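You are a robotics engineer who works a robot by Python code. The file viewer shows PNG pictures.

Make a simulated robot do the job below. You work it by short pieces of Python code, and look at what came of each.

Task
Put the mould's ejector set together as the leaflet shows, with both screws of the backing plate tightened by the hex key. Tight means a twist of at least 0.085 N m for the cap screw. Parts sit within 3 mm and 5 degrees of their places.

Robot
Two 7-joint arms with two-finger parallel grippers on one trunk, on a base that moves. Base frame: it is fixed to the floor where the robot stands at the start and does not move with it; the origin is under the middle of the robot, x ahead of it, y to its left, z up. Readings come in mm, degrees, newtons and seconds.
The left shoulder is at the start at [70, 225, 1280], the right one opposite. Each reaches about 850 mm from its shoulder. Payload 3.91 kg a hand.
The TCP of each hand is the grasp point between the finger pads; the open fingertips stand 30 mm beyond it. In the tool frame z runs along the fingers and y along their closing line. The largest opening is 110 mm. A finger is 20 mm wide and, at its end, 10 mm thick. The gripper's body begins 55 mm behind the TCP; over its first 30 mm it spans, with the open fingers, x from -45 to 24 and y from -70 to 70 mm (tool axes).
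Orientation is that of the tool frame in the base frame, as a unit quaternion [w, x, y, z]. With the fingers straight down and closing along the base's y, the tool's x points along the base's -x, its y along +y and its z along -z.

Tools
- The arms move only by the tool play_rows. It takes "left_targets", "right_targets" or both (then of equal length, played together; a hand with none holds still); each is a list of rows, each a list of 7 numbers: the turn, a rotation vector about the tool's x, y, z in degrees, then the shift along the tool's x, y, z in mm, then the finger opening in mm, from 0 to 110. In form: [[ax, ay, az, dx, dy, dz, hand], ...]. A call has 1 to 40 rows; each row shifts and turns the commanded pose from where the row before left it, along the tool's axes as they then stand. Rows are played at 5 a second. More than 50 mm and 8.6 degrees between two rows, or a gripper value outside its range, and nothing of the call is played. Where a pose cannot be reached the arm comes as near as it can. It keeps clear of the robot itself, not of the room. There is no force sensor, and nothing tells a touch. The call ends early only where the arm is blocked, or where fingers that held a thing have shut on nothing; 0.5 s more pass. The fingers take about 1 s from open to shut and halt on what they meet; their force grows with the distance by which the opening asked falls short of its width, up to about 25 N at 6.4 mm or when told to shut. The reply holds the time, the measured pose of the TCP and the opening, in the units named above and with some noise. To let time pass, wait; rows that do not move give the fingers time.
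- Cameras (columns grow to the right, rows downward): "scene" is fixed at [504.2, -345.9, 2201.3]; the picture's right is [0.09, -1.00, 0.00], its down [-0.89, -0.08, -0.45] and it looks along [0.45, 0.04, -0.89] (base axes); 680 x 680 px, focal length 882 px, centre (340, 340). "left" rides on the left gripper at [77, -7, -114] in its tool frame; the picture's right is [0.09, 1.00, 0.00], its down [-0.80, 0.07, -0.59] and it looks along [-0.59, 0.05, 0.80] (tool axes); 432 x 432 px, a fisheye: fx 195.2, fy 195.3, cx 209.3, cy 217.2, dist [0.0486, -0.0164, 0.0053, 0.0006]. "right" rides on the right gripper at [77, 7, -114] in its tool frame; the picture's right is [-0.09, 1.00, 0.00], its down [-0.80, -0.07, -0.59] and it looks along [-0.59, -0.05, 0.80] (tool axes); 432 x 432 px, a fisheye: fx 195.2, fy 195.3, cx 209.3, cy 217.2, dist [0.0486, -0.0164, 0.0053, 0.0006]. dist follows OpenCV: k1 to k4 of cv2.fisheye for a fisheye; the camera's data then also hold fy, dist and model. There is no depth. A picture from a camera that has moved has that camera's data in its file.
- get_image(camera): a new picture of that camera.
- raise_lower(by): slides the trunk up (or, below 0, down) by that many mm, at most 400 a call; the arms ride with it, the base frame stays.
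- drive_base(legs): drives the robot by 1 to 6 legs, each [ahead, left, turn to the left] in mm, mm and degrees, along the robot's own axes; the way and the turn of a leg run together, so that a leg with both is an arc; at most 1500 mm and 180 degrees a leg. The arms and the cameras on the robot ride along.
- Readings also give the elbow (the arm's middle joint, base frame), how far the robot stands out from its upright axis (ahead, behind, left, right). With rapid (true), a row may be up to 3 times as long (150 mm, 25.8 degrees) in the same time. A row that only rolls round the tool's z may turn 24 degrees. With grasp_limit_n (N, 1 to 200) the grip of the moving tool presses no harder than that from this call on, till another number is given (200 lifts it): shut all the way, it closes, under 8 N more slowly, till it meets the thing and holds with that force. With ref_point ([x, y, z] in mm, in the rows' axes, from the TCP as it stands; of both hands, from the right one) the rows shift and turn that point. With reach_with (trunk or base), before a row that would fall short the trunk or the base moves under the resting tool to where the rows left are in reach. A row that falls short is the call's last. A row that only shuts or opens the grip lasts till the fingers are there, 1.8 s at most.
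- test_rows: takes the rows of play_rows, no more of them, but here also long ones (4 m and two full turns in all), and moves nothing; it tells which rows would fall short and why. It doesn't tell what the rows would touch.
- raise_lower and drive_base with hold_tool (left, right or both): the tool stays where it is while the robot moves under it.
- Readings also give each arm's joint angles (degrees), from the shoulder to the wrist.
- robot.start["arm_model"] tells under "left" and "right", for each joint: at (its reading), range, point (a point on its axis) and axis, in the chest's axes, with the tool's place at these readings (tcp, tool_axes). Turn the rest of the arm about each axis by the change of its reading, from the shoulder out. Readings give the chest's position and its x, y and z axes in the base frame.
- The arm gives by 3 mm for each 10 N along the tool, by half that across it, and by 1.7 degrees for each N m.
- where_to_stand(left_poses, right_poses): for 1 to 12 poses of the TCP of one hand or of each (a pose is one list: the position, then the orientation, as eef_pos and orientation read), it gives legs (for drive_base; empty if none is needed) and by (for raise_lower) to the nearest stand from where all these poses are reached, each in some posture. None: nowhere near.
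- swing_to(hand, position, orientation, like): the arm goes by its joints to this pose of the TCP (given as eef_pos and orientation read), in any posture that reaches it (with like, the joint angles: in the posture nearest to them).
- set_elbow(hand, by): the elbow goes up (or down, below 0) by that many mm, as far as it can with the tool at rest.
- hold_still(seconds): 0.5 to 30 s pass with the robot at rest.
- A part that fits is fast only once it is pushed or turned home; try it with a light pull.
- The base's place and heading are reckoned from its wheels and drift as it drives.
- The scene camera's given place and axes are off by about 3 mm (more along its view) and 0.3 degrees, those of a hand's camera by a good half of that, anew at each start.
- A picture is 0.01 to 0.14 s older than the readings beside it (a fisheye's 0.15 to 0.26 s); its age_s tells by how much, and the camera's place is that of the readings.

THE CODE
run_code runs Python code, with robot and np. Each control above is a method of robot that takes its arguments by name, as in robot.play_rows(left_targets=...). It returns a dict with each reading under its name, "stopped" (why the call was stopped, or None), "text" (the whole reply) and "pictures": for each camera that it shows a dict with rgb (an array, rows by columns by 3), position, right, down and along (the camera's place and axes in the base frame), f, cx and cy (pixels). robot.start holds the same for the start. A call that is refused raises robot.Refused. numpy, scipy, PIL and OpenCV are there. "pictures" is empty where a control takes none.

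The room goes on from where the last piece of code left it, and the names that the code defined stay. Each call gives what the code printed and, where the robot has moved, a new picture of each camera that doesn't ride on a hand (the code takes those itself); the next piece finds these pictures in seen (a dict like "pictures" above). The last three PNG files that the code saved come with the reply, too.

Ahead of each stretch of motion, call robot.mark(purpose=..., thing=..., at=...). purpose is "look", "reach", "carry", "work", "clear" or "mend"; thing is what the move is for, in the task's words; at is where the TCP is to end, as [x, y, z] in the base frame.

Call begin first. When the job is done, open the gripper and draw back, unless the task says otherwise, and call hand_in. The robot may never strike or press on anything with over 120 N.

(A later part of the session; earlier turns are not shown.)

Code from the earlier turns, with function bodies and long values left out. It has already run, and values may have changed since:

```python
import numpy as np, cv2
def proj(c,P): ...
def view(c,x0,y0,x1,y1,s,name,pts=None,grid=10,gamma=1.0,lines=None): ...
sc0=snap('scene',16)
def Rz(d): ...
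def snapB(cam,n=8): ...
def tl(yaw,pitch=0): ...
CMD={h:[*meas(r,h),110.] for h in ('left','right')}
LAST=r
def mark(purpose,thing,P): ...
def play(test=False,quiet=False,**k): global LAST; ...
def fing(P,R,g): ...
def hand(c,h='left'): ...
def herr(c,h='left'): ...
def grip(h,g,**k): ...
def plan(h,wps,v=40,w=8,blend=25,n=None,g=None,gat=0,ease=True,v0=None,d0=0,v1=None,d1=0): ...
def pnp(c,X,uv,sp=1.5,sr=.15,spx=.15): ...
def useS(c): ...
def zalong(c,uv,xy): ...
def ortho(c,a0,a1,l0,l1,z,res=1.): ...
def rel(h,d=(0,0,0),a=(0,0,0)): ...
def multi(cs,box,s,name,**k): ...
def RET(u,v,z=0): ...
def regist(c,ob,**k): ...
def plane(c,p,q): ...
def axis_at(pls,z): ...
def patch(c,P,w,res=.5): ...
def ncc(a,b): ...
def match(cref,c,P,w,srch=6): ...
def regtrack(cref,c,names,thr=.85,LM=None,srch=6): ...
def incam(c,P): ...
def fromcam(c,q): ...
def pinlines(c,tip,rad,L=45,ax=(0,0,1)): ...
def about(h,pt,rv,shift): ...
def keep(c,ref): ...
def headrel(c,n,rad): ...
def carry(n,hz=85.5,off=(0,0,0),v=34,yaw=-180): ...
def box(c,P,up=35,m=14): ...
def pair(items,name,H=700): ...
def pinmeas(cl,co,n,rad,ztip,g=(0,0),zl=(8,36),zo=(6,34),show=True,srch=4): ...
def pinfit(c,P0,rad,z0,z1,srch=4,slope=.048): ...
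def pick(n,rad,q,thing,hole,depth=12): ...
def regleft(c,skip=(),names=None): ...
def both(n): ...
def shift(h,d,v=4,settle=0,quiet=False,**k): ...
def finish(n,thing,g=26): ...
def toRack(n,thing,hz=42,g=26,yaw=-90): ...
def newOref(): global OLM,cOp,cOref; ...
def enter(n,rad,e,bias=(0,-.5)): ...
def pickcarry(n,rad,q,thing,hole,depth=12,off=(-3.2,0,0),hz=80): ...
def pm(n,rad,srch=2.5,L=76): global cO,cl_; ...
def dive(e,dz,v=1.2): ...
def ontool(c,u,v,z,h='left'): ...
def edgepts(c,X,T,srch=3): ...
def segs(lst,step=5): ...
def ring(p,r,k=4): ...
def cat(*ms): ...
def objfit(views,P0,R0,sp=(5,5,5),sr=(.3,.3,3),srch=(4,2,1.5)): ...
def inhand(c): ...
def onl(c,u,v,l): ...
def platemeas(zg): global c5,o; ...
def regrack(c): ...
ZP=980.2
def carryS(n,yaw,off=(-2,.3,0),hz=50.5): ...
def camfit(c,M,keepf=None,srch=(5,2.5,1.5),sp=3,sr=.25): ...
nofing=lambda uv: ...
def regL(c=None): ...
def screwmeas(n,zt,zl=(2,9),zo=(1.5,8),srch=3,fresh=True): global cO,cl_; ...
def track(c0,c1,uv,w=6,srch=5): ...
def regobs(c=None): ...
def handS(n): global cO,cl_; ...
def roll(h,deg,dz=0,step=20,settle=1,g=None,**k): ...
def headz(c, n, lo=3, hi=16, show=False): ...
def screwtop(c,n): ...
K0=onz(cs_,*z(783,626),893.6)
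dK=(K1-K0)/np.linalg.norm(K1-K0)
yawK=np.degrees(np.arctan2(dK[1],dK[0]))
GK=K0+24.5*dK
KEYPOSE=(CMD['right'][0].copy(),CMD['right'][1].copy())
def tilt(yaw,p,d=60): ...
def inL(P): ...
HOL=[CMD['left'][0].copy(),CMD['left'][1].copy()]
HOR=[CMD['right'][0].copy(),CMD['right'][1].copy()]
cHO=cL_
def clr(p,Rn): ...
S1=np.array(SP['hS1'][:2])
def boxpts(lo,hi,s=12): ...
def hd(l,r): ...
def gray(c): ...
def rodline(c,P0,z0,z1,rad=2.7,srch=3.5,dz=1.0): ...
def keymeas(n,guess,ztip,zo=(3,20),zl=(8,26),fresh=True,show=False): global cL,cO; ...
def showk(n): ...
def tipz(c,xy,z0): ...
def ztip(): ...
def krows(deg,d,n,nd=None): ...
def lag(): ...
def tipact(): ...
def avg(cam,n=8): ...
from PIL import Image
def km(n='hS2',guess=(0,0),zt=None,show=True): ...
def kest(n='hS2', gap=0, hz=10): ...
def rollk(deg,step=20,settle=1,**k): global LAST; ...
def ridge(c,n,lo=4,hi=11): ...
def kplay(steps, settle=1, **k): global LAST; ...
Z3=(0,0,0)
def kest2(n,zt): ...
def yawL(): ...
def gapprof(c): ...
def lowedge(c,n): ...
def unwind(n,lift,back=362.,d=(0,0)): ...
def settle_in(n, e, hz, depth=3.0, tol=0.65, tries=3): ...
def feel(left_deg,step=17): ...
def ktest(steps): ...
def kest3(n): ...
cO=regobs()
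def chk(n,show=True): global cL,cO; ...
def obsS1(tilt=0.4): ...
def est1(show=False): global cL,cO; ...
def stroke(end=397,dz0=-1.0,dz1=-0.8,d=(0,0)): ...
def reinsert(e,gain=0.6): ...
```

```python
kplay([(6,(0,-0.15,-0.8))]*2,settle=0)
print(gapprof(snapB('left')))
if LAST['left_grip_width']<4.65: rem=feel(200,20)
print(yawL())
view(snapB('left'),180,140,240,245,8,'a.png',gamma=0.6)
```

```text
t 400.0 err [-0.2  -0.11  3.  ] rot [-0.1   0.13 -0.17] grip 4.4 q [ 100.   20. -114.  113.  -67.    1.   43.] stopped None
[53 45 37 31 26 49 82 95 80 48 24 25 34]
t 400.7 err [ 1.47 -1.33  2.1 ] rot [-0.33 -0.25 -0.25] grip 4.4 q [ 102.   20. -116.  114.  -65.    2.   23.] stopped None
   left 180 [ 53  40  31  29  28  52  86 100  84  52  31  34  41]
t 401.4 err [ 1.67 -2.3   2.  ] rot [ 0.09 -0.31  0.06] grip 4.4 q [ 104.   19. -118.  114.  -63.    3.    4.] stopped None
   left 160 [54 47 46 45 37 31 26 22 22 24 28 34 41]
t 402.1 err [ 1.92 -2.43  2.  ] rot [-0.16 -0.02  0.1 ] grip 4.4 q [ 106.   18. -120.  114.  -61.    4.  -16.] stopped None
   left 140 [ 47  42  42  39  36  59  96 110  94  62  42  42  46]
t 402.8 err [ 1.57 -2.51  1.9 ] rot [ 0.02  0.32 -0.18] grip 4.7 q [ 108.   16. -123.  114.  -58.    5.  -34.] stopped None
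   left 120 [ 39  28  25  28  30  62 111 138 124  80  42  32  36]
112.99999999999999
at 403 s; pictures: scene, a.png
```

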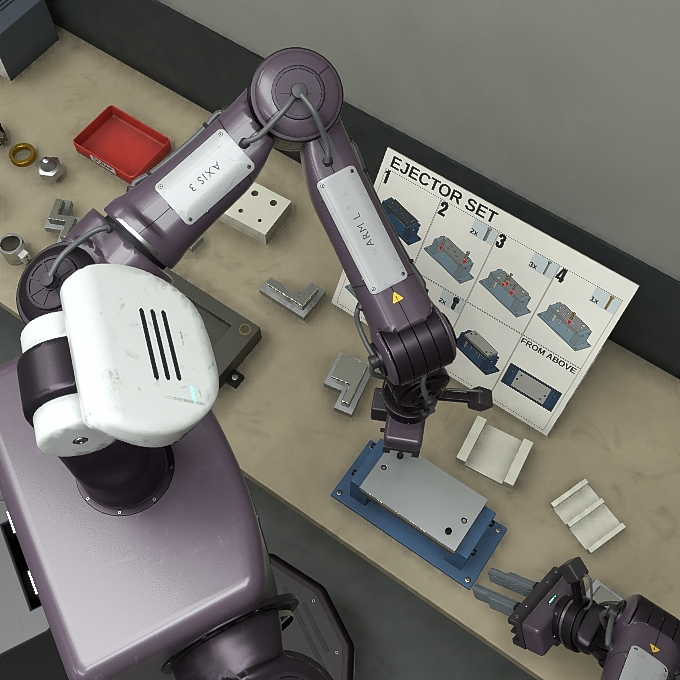

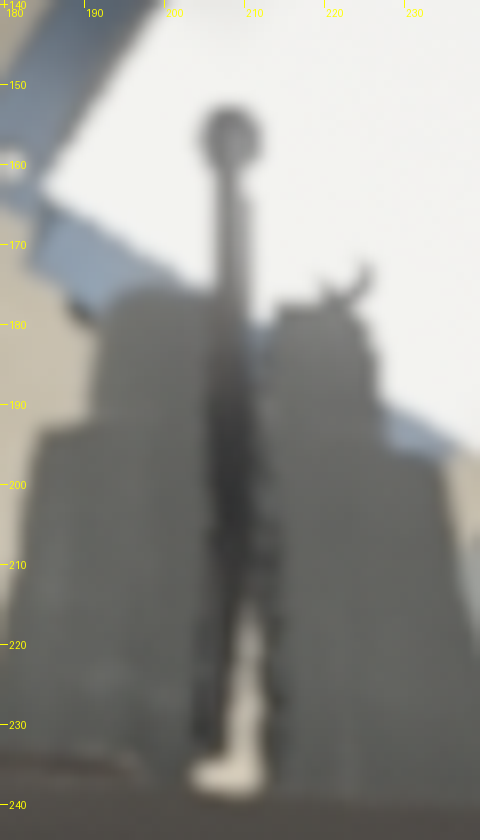

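```python
kplay([(4,Z3)]*2,settle=1)
c=snapB('left'); print(gapprof(c))
view(c,180,140,240,245,8,'a.png',gamma=0.6)
```

```text
t 403.4 err [ 1.76 -1.41  3.5 ] rot [ 0.02  0.16 -0.37] grip 5.0 q [ 109.   16. -124.  115.  -57.    5.  -41.] stopped None
[ 37  30  29  32  29  28  57  95 106  79  45  34  38]
at 403 s; pictures: scene, a.png
```

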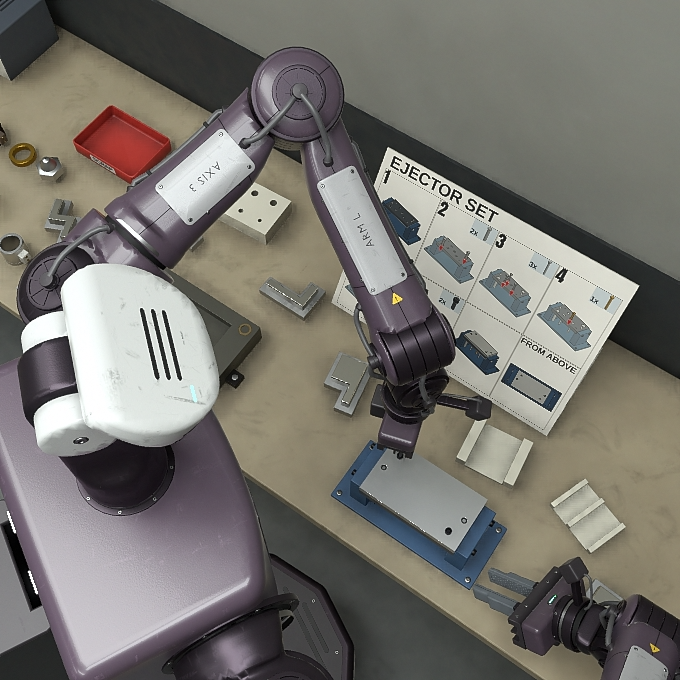

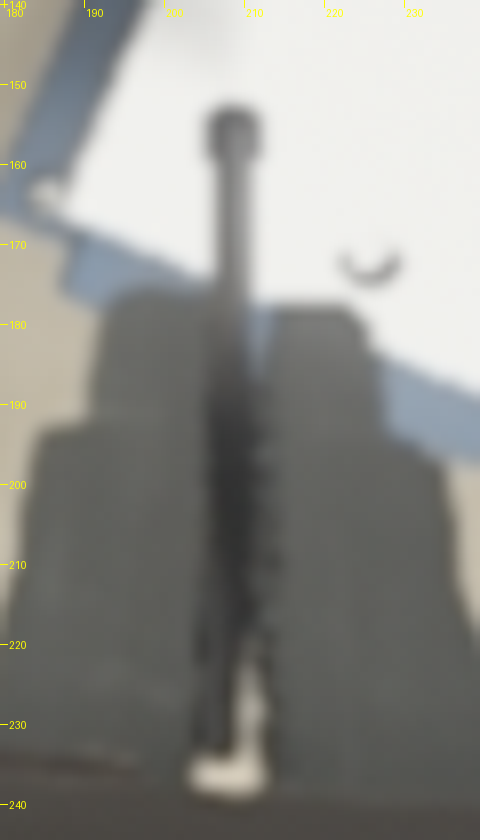

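```python
kplay([(3.5,Z3)]*2,settle=1)
c=snapB('left'); print(gapprof(c))
view(c,180,140,240,245,8,'a.png',gamma=0.6)
```

```text
t 404.4 err [ 1.87 -1.13  3.5 ] rot [ 0.12  0.22 -0.47] grip 5.7 q [ 110.   16. -124.  115.  -56.    5.  -48.] stopped None
[ 62 110 135 116  69  34  31  32  30  25  21  23  28]
at 404 s; pictures: scene, a.png
```

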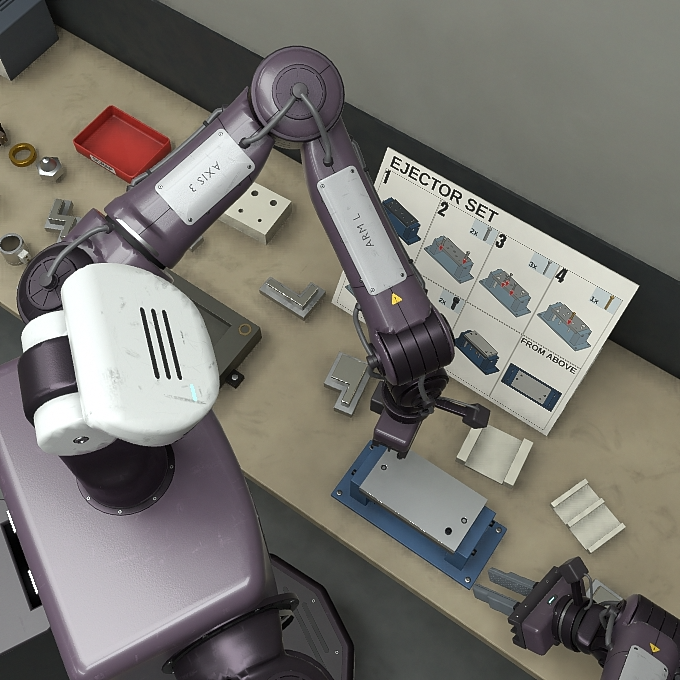

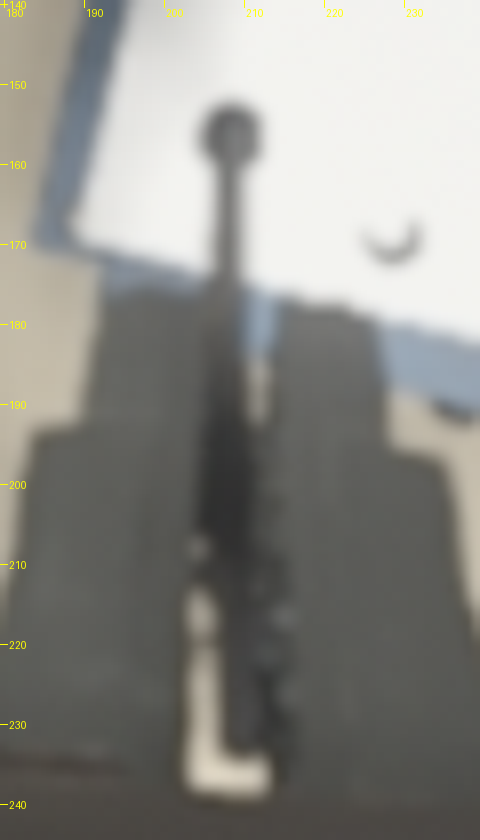

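```python
mark('carry','hex key',HOL[0])
kplay([(-4,Z3),(-3.5,Z3),(0,(0,0,3)),(0,(0,0,6)),(0,(0,0,9))],settle=1)
cO=regobs(); cL=snapB('left'); print(gapprof(cL), ridge(cO,'hS1'), ridge(cO,'hS2'))
view(cO,165,0,245,110,8,'b.png',gamma=0.6)
P,R,g=CMD['left']
ll=plan('left',[(P+[12,-18,28],R@Rz(-10)),(HOL[0],HOL[1])],v=14,w=8)
Pr,Rr=HOR
RW2=[([960,-150,990],tl(-95,-35)@Rz(12)),([1025,-155,1035],tilt(-150,8)),([1058,-100,1062],tilt(-235,42)),(Pr-22*Rr[:,2],Rr)]
rr=plan('right',RW2,v=28,w=8,g=26)
print(len(ll),len(rr))
ll2=ll+[ll[-1]]*(len(rr)-len(ll))
print([hd(l,r) for l,r in zip(ll2,rr)]); print([clr(p,Rn)[0] for p,Rn,g in rr])
r=play(left=ll2,right=rr,test=True); print(r if not isinstance(r,dict) else r['text'])
```

```text
t 405.9 err [ 1.82 -1.49  0.6 ] rot [0.11 0.23 0.22] grip 4.9 q [ 111.   17. -122.  116.  -59.    7.  -41.] stopped None
  obs rms 0.16 16 [-2.31  0.34  1.47]
[ 34  24  20  20  28  77 133 156 132  81  40  31  35] (np.float64(9.2), np.float64(23.1)) (np.float64(6.3), np.float64(22.7))
13 30
[160, 154, 146, 130, 110, 92, 77, 73, 72, 65, 56, 51, 51, 52, 50, 46, 40, 36, 35, 35, 39, 41, 37, 33, 28, 23, 18, 14, 11, 10]
[39, 53, 64, 71, 74, 75, 76, 74, 72, 69, 66, 62, 61, 61, 63, 66, 63, 58, 53, 51, 50, 52, 55, 59, 64, 64, 57, 54, 55, 55]
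every row is in reach
at 406 s; pictures: scene, b.png
```

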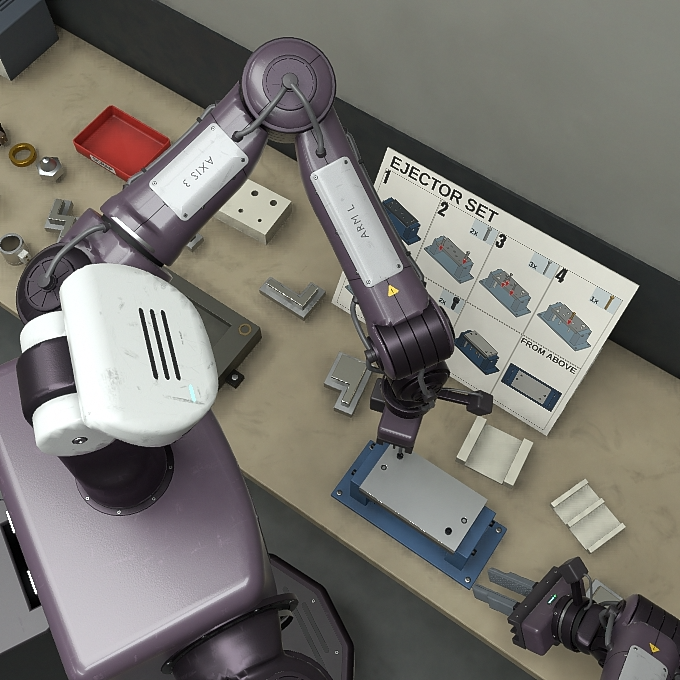

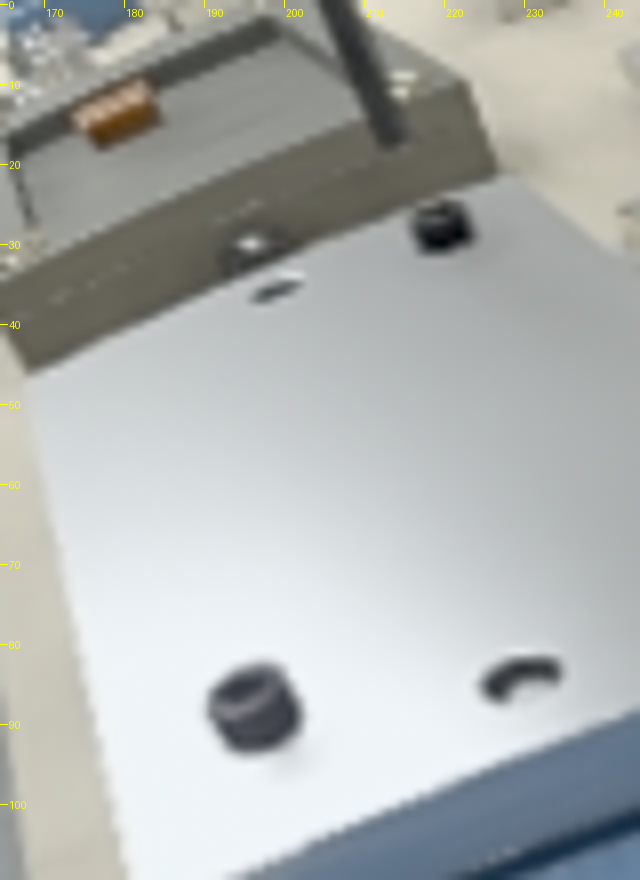

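```python
play(left=ll2[:14],right=rr[:14])
mark('reach','hex key',HOR[0])
play(right=rr[14:]+[rr[-1]]*2)
cL_=snapB('left'); cR_=snapB('right')
view(cL_,160,120,280,245,7,'a.png',gamma=0.8)
view(cR_,150,110,270,250,6,'b.png',gamma=0.8)
PL,RL=hand(cL_,'left'); PR,RR=hand(cR_,'right'); print(PL,PR,LAST['left_grip_width'])
print('key in right tool', RR.T@(PL+RL@np.array([1,0,80])-PR))
```

```text
left at [1081.25  -12.94 1149.4 ] err [ 1.36 -1.5   1.4 ] rot [ 0.11 -0.    0.17] grip 4.9 q [ 108.    3. -115.   82.  -69.   21.  -12.]
right at [1038.88 -127.11 1048.8 ] err [-2.86 -0.01  0.1 ] rot [0.63 0.04 0.03] grip 25.7 q [ 75.  41. -90.  80. -68.  14. -68.]
  t 409.1 stopped None chest z 1417.1
right at [1058.31  -47.53 1071.1 ] err [-4.69  0.58  1.1 ] rot [ 0.4  -0.17  0.34] grip 25.7 q [ 31.  35. -45.  69. -58.  48.  10.]
  t 413.1 stopped None chest z 1417.1
[1081.6   -13.16 1154.36] [1058.34  -48.22 1074.35] 4.9
key in right tool [ 0.28 -3.6  42.11]
at 413 s; pictures: scene, a.png, b.png
```

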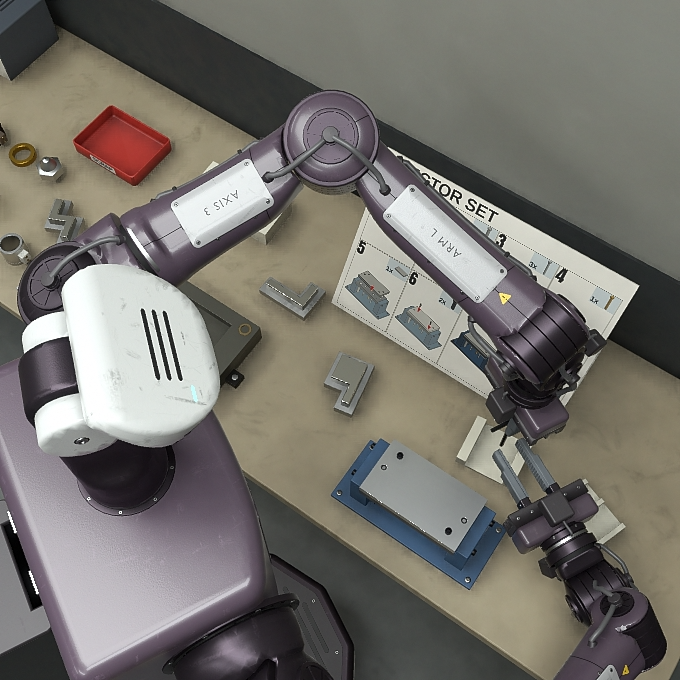

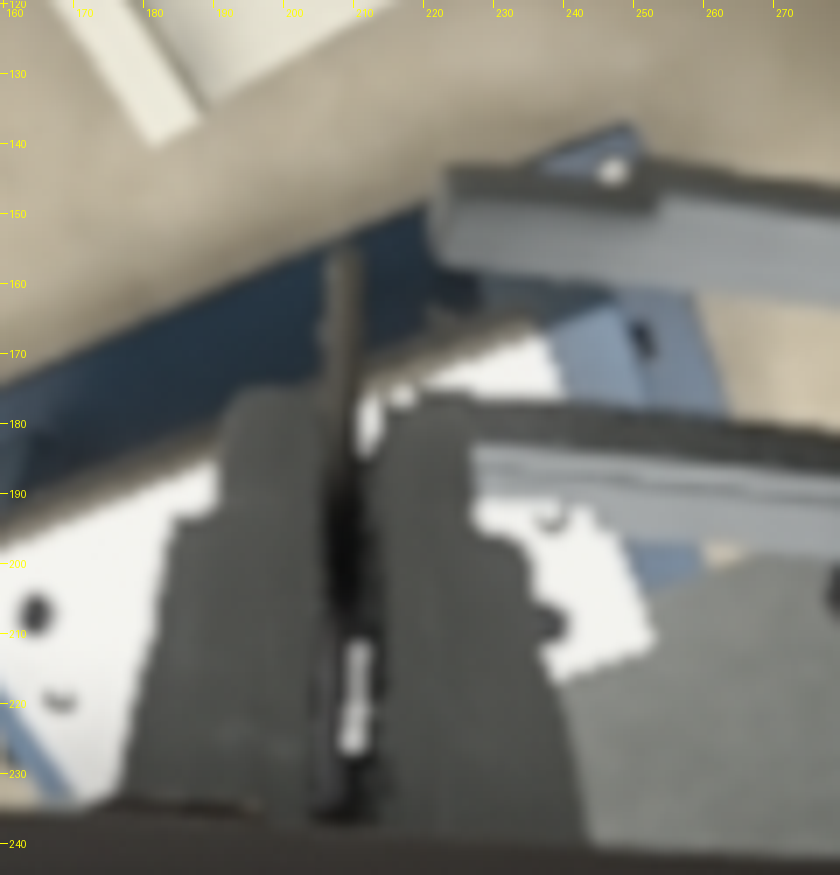

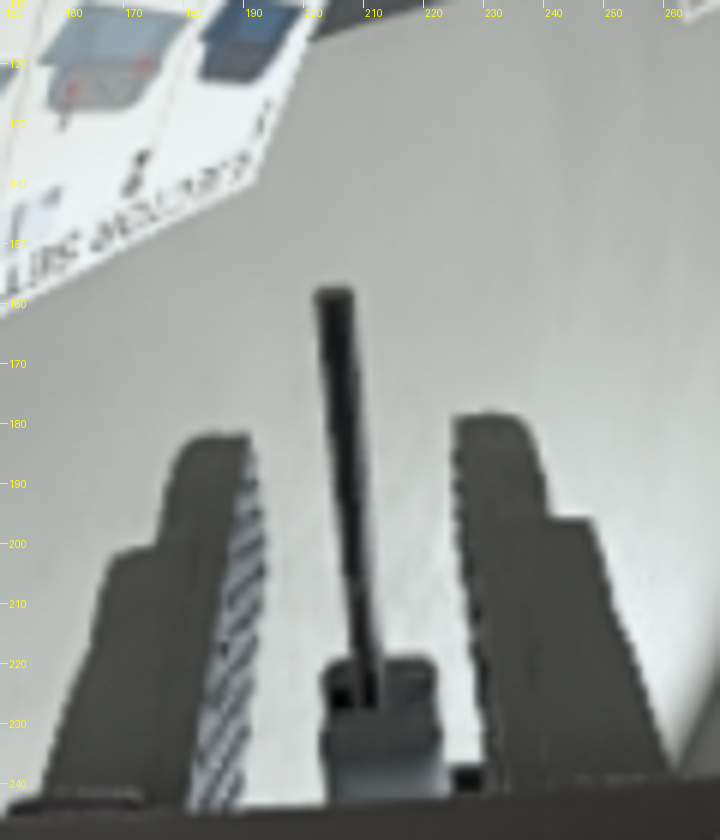

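```python
for z in (42,44,46):
    print(z,ontool(cR_,205.0,158.8,z,'right'),ontool(cR_,207.4,185,z,'right'),ontool(cR_,210,214,z,'right'))
print('right fingertip in left tool', ontool(cL_,221.5,155,70.5,'left'), ontool(cHO,198,162,70.5,'left'),'key',ontool(cL_,208.6,165,70.5,'left'))
print(KEYPOSE, K0,dK,GK,yawK)
```

```text
42 [24.47 -1.04 42.  ] [-0.24 -1.37 42.  ] [-32.09  -1.85  42.  ]
44 [23.78 -1.15 44.  ] [-1.25 -1.49 44.  ] [-33.51  -1.97  44.  ]
46 [23.08 -1.26 46.  ] [-2.26 -1.6  46.  ] [-34.94  -2.09  46.  ]
right fingertip in left tool [15.86 11.46 70.5 ] [  6.61 -10.68  70.5 ] key [ 4.3  -0.03 70.5 ]
(array([1117.32, -143.54,  913.97]), array([[ 0.38,  0.92,  0.  ],
       [ 0.92, -0.38,  0.  ],
       [ 0.  ,  0.  , -1.  ]])) [1123.84 -120.43  893.6 ] [-0.38 -0.93  0.  ] [1114.64 -143.14  893.6 ] -112.06046914319933
at 413 s; pictures: none, as the robot has not moved
```

```python
P,R,g=CMD['right']
T=P+R@np.array([0,-1.3,22])
rows=plan('right',[(T,None)],v=7)
play(right=rows+[rows[-1]])
grip('right',0)
cL_=snapB('left'); cR_=snapB('right')
view(cL_,160,120,280,245,7,'a.png',gamma=0.8)
view(cR_,150,110,270,250,6,'b.png',gamma=0.8)
print(LAST['left_grip_width'],LAST['right_grip_width'])
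```

```text
right at [1073.53  -29.95 1071.9 ] err [-1.6  -0.25  1.9 ] rot [ 0.4  -0.17  0.34] grip 25.7 q [ 31.  32. -45.  69. -57.  45.  11.]
  t 414.4 stopped None chest z 1417.1
right at [1073.22  -30.01 1072.  ] err [-1.91 -0.31  2.  ] rot [ 0.34 -0.12  0.32] grip 4.4 q [ 31.  32. -45.  69. -57.  45.  11.]
  t 415.4 stopped None chest z 1417.1
4.9 4.4
at 415 s; pictures: scene, a.png, b.png
```

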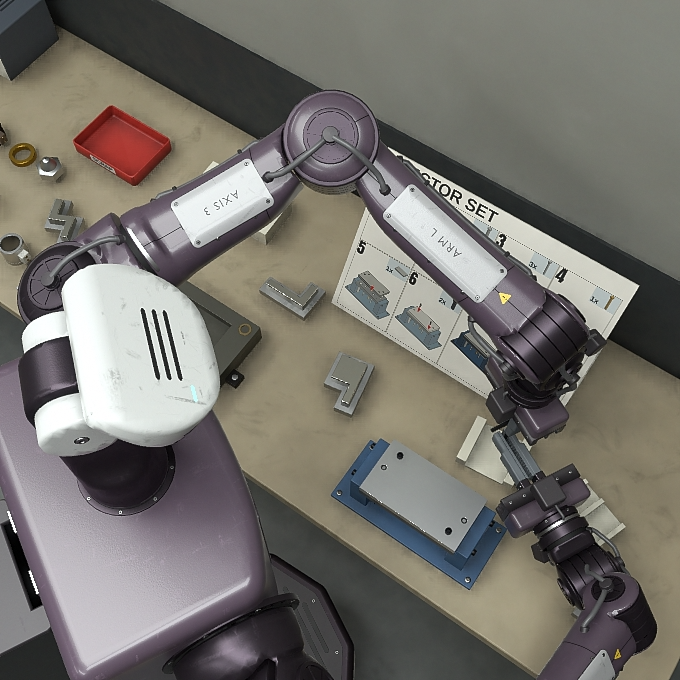

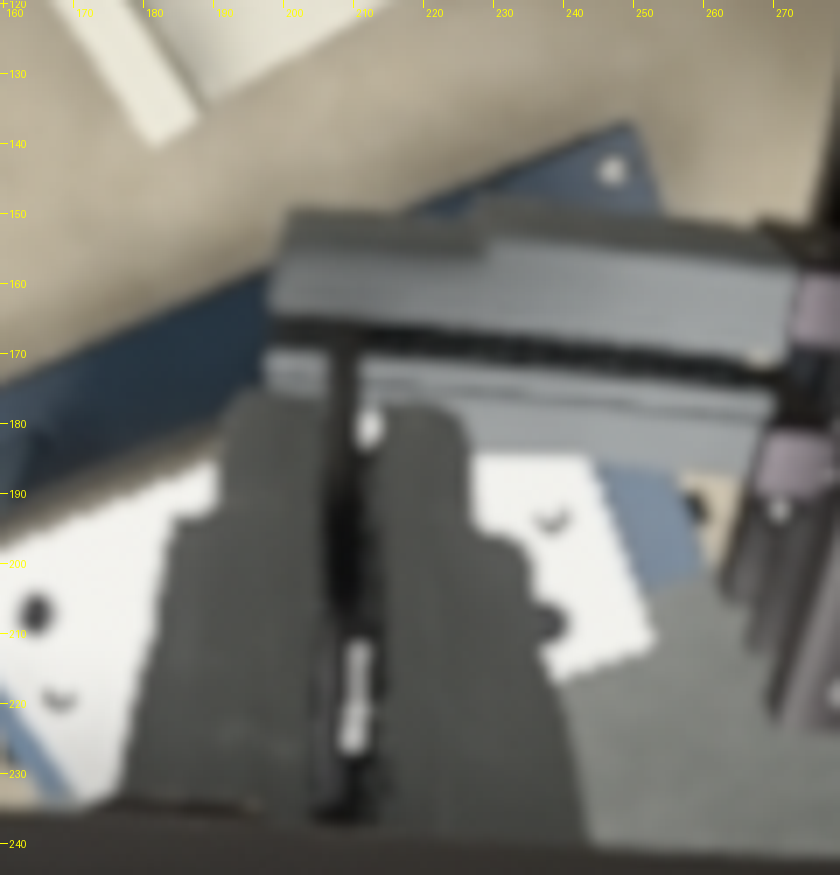

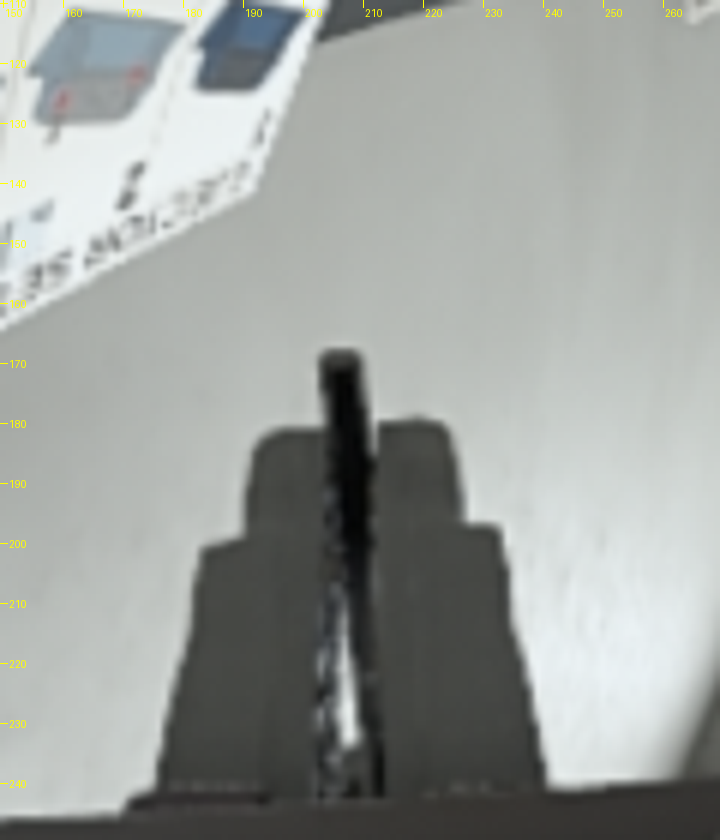

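```python
P,R,g=CMD['left']
LEND=np.array([1085,90,1225.])
mark('clear','hex key',LEND)
grip('left',26)
ll=plan('left',[(P+[0,0,50],None),(LEND,None)],v=16,blend=12,v0=9,d0=25)
KA=KEYPOSE[0]-KEYPOSE[1][:,0]*1.0
rr=plan('right',[([1080,-85,1055],tilt(-235,42)),([1098,-135,1000],tilt(-150,8)),(KA+[0,0,34],KEYPOSE[1]),(KA+[0,0,16],KEYPOSE[1])],v=25,w=8,v1=8,d1=18)
print(len(ll),len(rr),[round(p[2]) for p,_,_ in ll])
k=next(i for i,(p,_,_) in enumerate(ll) if p[2]>P[2]+38)+1
play(left=ll[:k])
l2=ll[k:]; l2=l2+[l2[-1]]*(len(rr)+1-len(l2))
mark('carry','hex key',KA)
r=play(left=l2,right=rr+[rr[-1]],test=True); tx=r if not isinstance(r,dict) else r['text']; print(tx)
if 'every row' in tx:
    play(left=l2,right=rr+[rr[-1]])
    cR_=snapB('right'); view(cR_,130,100,290,260,5,'b.png',gamma=0.8)
    sc=useS(snapB('scene')); u,v=proj(sc,GK); view(sc,int(u)-55,int(v)-55,int(u)+55,int(v)+55,7,'c.png')
```

```text
left at [1081.21  -13.08 1149.2 ] err [ 1.32 -1.64  1.2 ] rot [0.12 0.11 0.01] grip 25.8 q [ 108.    3. -115.   82.  -69.   21.  -13.]
  t 416.2 stopped None chest z 1417.1
13 30 [1152, 1161, 1170, 1179, 1192, 1201, 1205, 1209, 1213, 1217, 1221, 1224, 1225]
left at [1081.06  -12.6  1195.8 ] err [ 1.11 -2.11  3.68] rot [ 0.11 -0.    0.01] grip 25.8 q [ 113.    4. -112.   83.  -72.   25.  -14.]
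  t 417.6 stopped None chest z 1416.2
every row is in reach
left at [1086.82   88.1  1226.3 ] err [ 1.82 -1.9   1.3 ] rot [0.12 0.11 0.01] grip 25.8 q [ 122.   22. -114.  105.  -71.   26.  -11.]
right at [1116.42 -142.53  930.5 ] err [-0.52  1.94  0.53] rot [0.49 0.03 0.06] grip 4.4 q [  79.    5. -127.   44.  -54.   18. -138.]
  t 424.7 stopped None chest z 1415.7
at 425 s; pictures: scene, b.png, c.png
```

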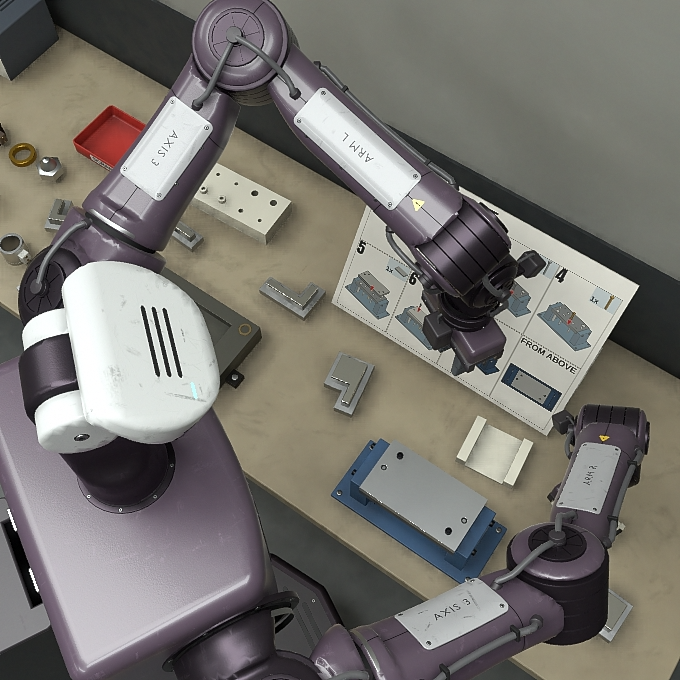

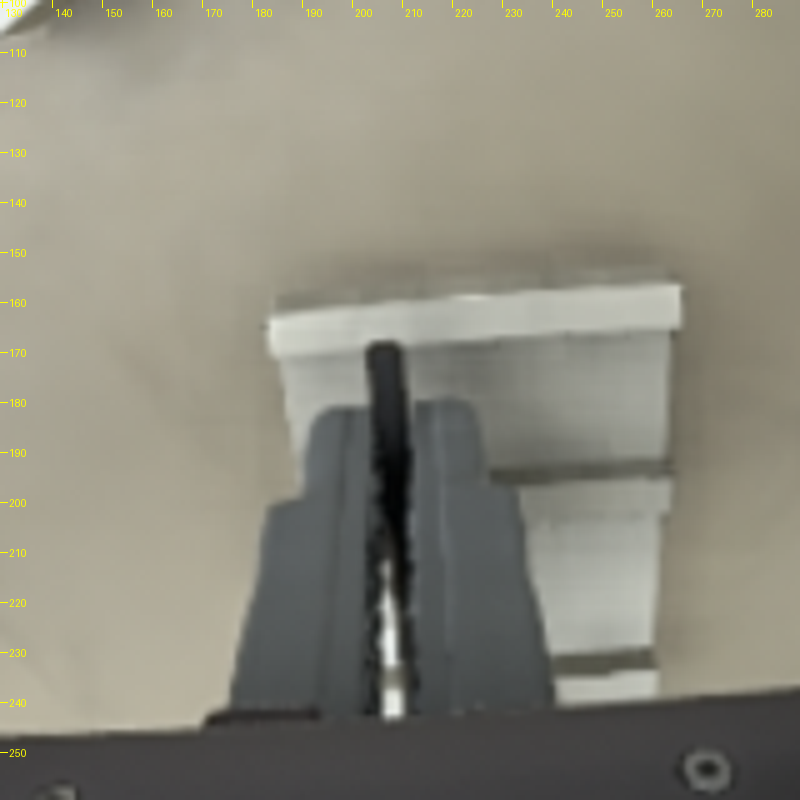

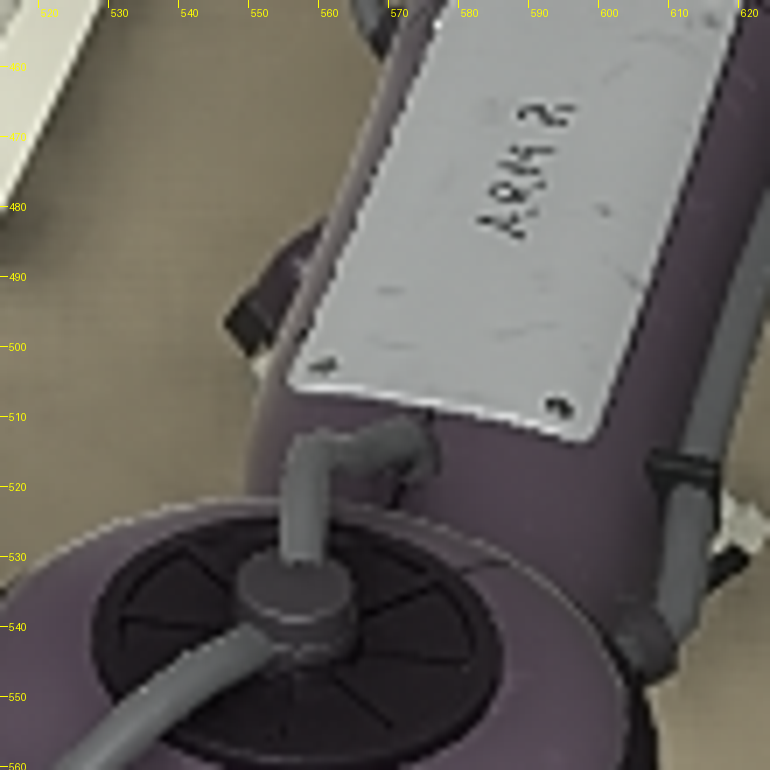

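```python
for uv in [(208,160.2),(212,168.8),(232,195.3),(232,202),(245,233.6),(184,162.5),(265.5,156.5)]:
    print(uv, ontool(cR_,*uv,40.7,'right'))
print('tip',ontool(cR_,206.3,168.0,24.0,'right'), hand(cR_,'right')[0])
```

```text
(208, 160.2) [23.47  1.38 40.7 ]
(212, 168.8) [15.46  4.04 40.7 ]
(232, 195.3) [-11.99  20.15  40.7 ]
(232, 202) [-19.24  19.96  40.7 ]
(245, 233.6) [-59.91  33.07  40.7 ]
(184, 162.5) [ 23.45 -18.76  40.7 ]
(265.5, 156.5) [23.68 49.67 40.7 ]
tip [23.33  0.2  24.  ] [1114.81 -144.83  932.34]
at 425 s; pictures: none, as the robot has not moved
```

```python
P,R,g=CMD['right']
rows=plan('right',[(P+R@np.array([1.0,0,5]),None),(P+R@np.array([1.0,0,15.7]),None)],v=3.5,blend=2)
play(right=rows+[rows[-1]])
cR_=snapB('right'); view(cR_,150,130,290,260,6,'b.png',gamma=0.8); print(hand(cR_,'right')[0])
```

```text
right at [1117.79 -142.1   914.9 ] err [0.47 1.44 0.63] rot [0.4  0.11 0.54] grip 4.4 q [  76.    2. -129.   39.  -53.   20. -138.]
  t 426.6 stopped None chest z 1415.7
[1113.92 -145.34  915.43]
at 427 s; pictures: scene, b.png
```

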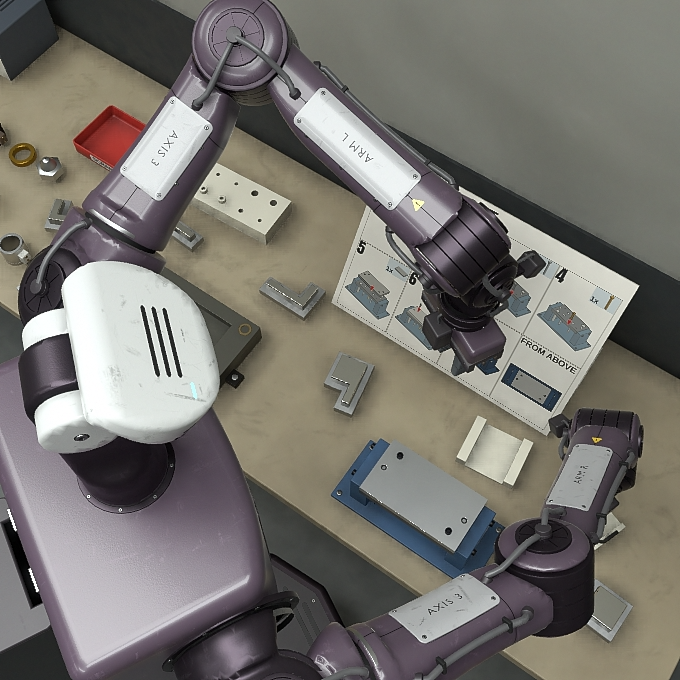

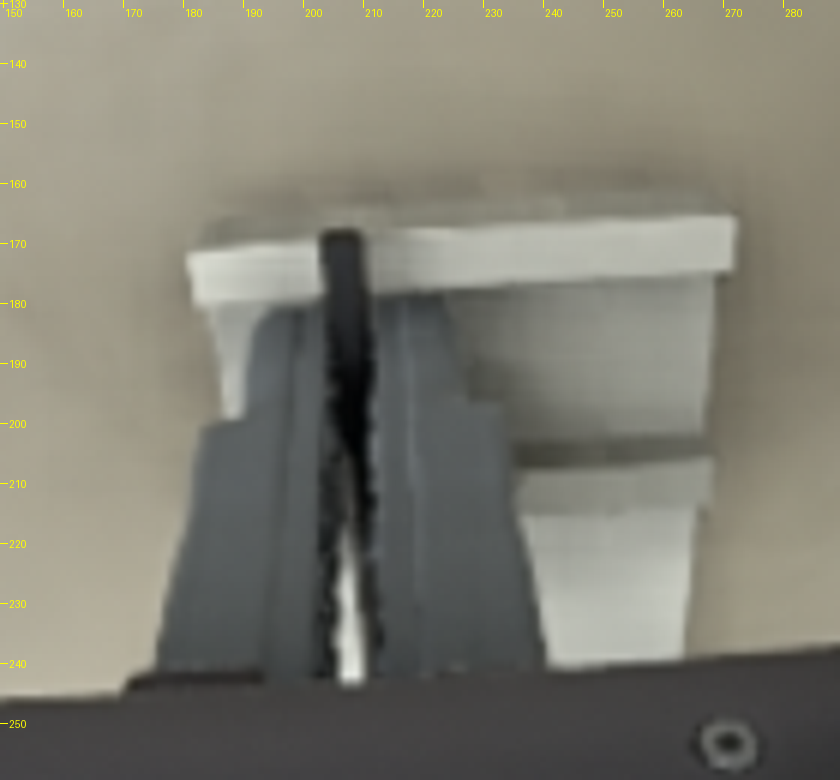

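```python
P,R,g=CMD['right']
REND=np.array([1010,-250,1060.])
rows=plan('right',[(P+[0,0,50],None),(REND,None)],v=25,blend=20,v0=8,d0=16,g=22)
r=play(right=rows,test=True); tx=r if not isinstance(r,dict) else r['text']; print(tx)
if 'every row' in tx:
    mark('clear','hex key',REND)
    grip('right',22)
    play(right=rows)
    sc=useS(snapB('scene')); view(sc,320,380,680,660,3,'c.png')
    cR_=snapB('right'); view(cR_,0,0,432,260,3,'b.png')
    cL_=snapB('left'); view(cL_,60,60,380,260,3,'a.png')
```

```text
every row is in reach
right at [1117.44 -143.1   913.8 ] err [ 0.12  0.44 -0.47] rot [0.4  0.11 0.54] grip 21.8 q [  77.    2. -129.   39.  -53.   20. -138.]
  t 427.4 stopped None chest z 1415.7
right at [1008.14 -249.86 1060.7 ] err [-1.86  0.14  0.7 ] rot [0.56 0.12 0.54] grip 21.8 q [ 101.   37. -126.   81.  -62.   13. -142.]
  t 431.3 stopped None chest z 1415.3
at 431 s; pictures: scene, c.png, b.png, a.png
```

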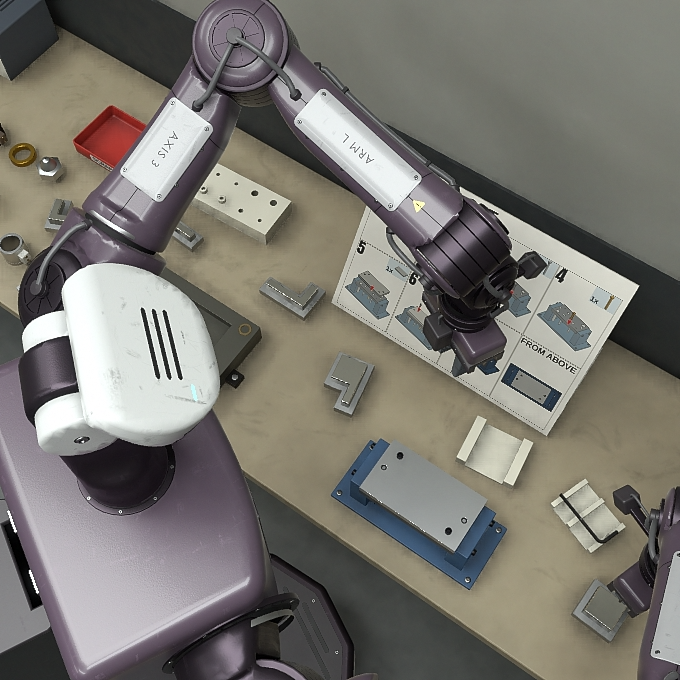

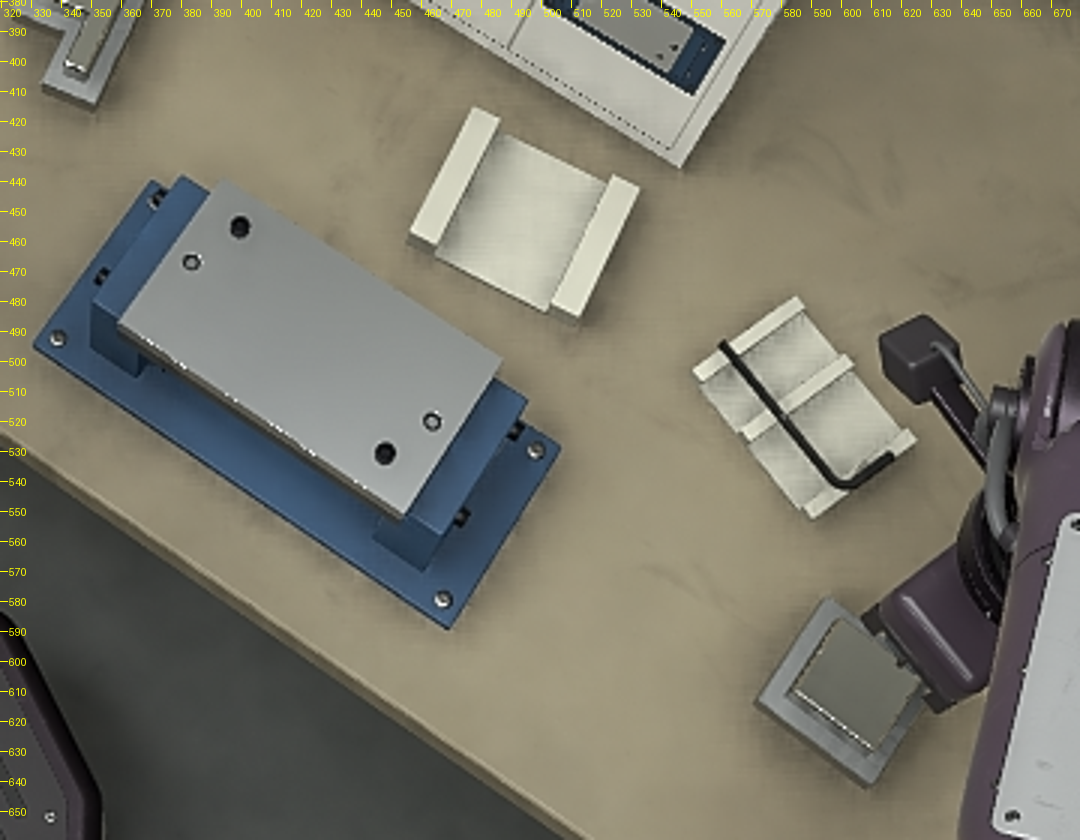

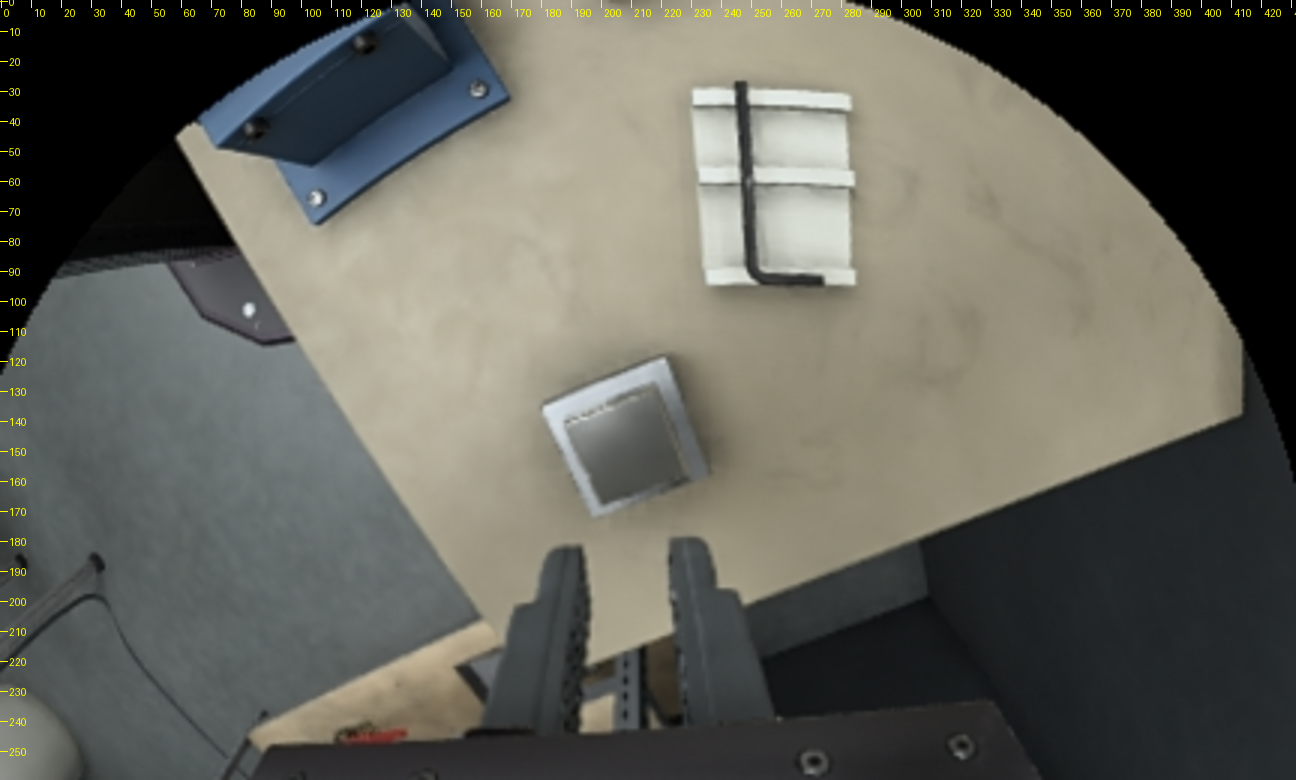

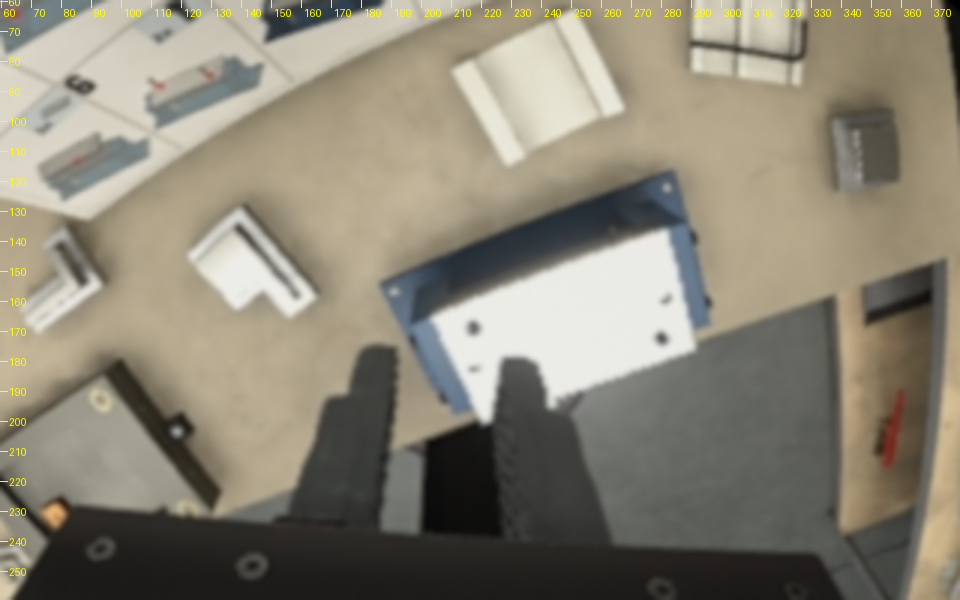

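```python
a=np.hstack([sc0['rgb'],sc['rgb']]); Image.fromarray(a.astype(np.uint8)).save('a.png')
d=np.abs(sc0['rgb'].astype(float)-sc['rgb'].astype(float)).mean(2)
Image.fromarray(np.clip(d*4,0,255).astype(np.uint8)).resize((1020,1020)).save('b.png')
```

```text
at 431 s; pictures: a.png, b.png
```

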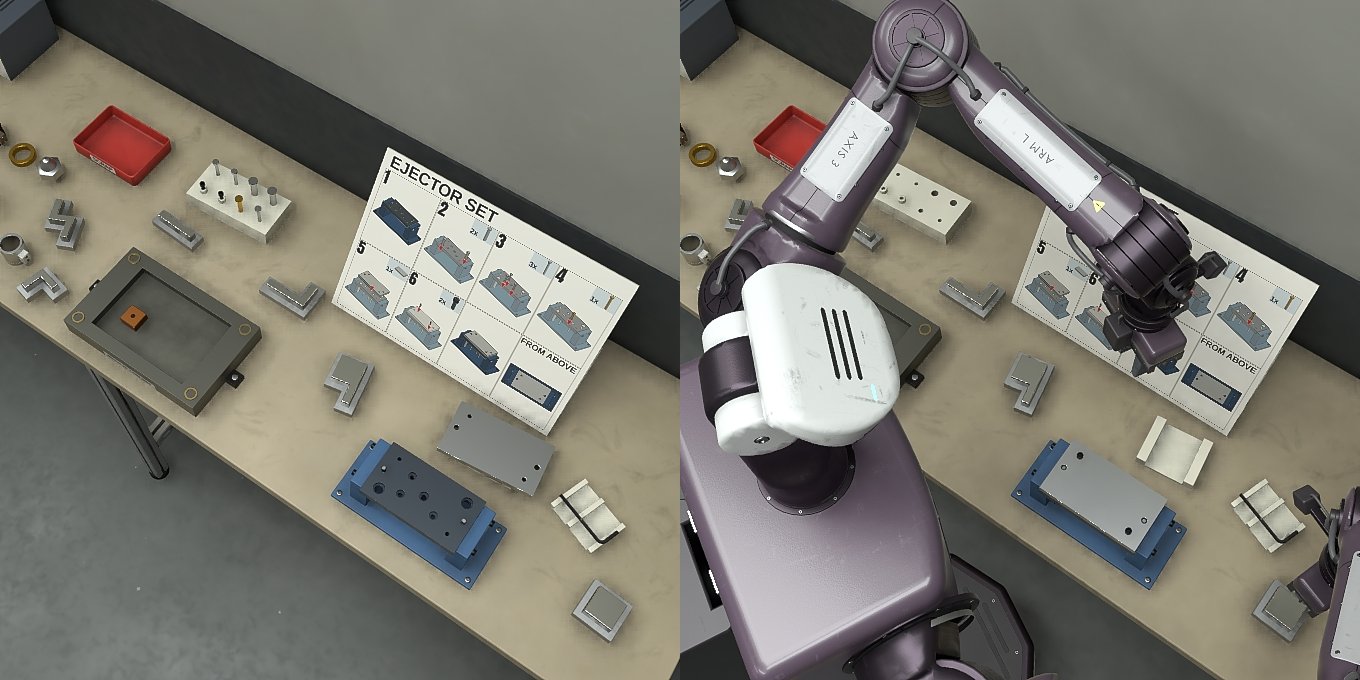

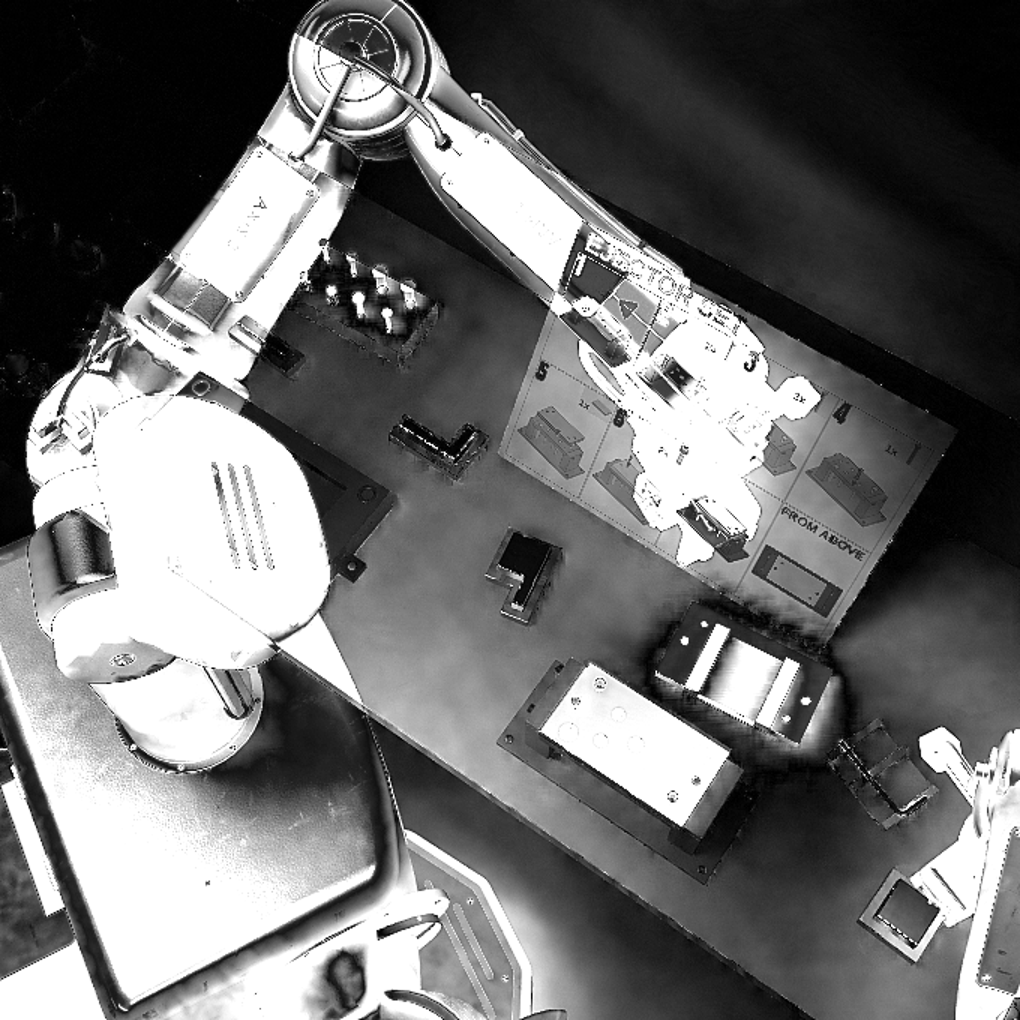

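Request:
hand_in()

```text
Handed in.
```

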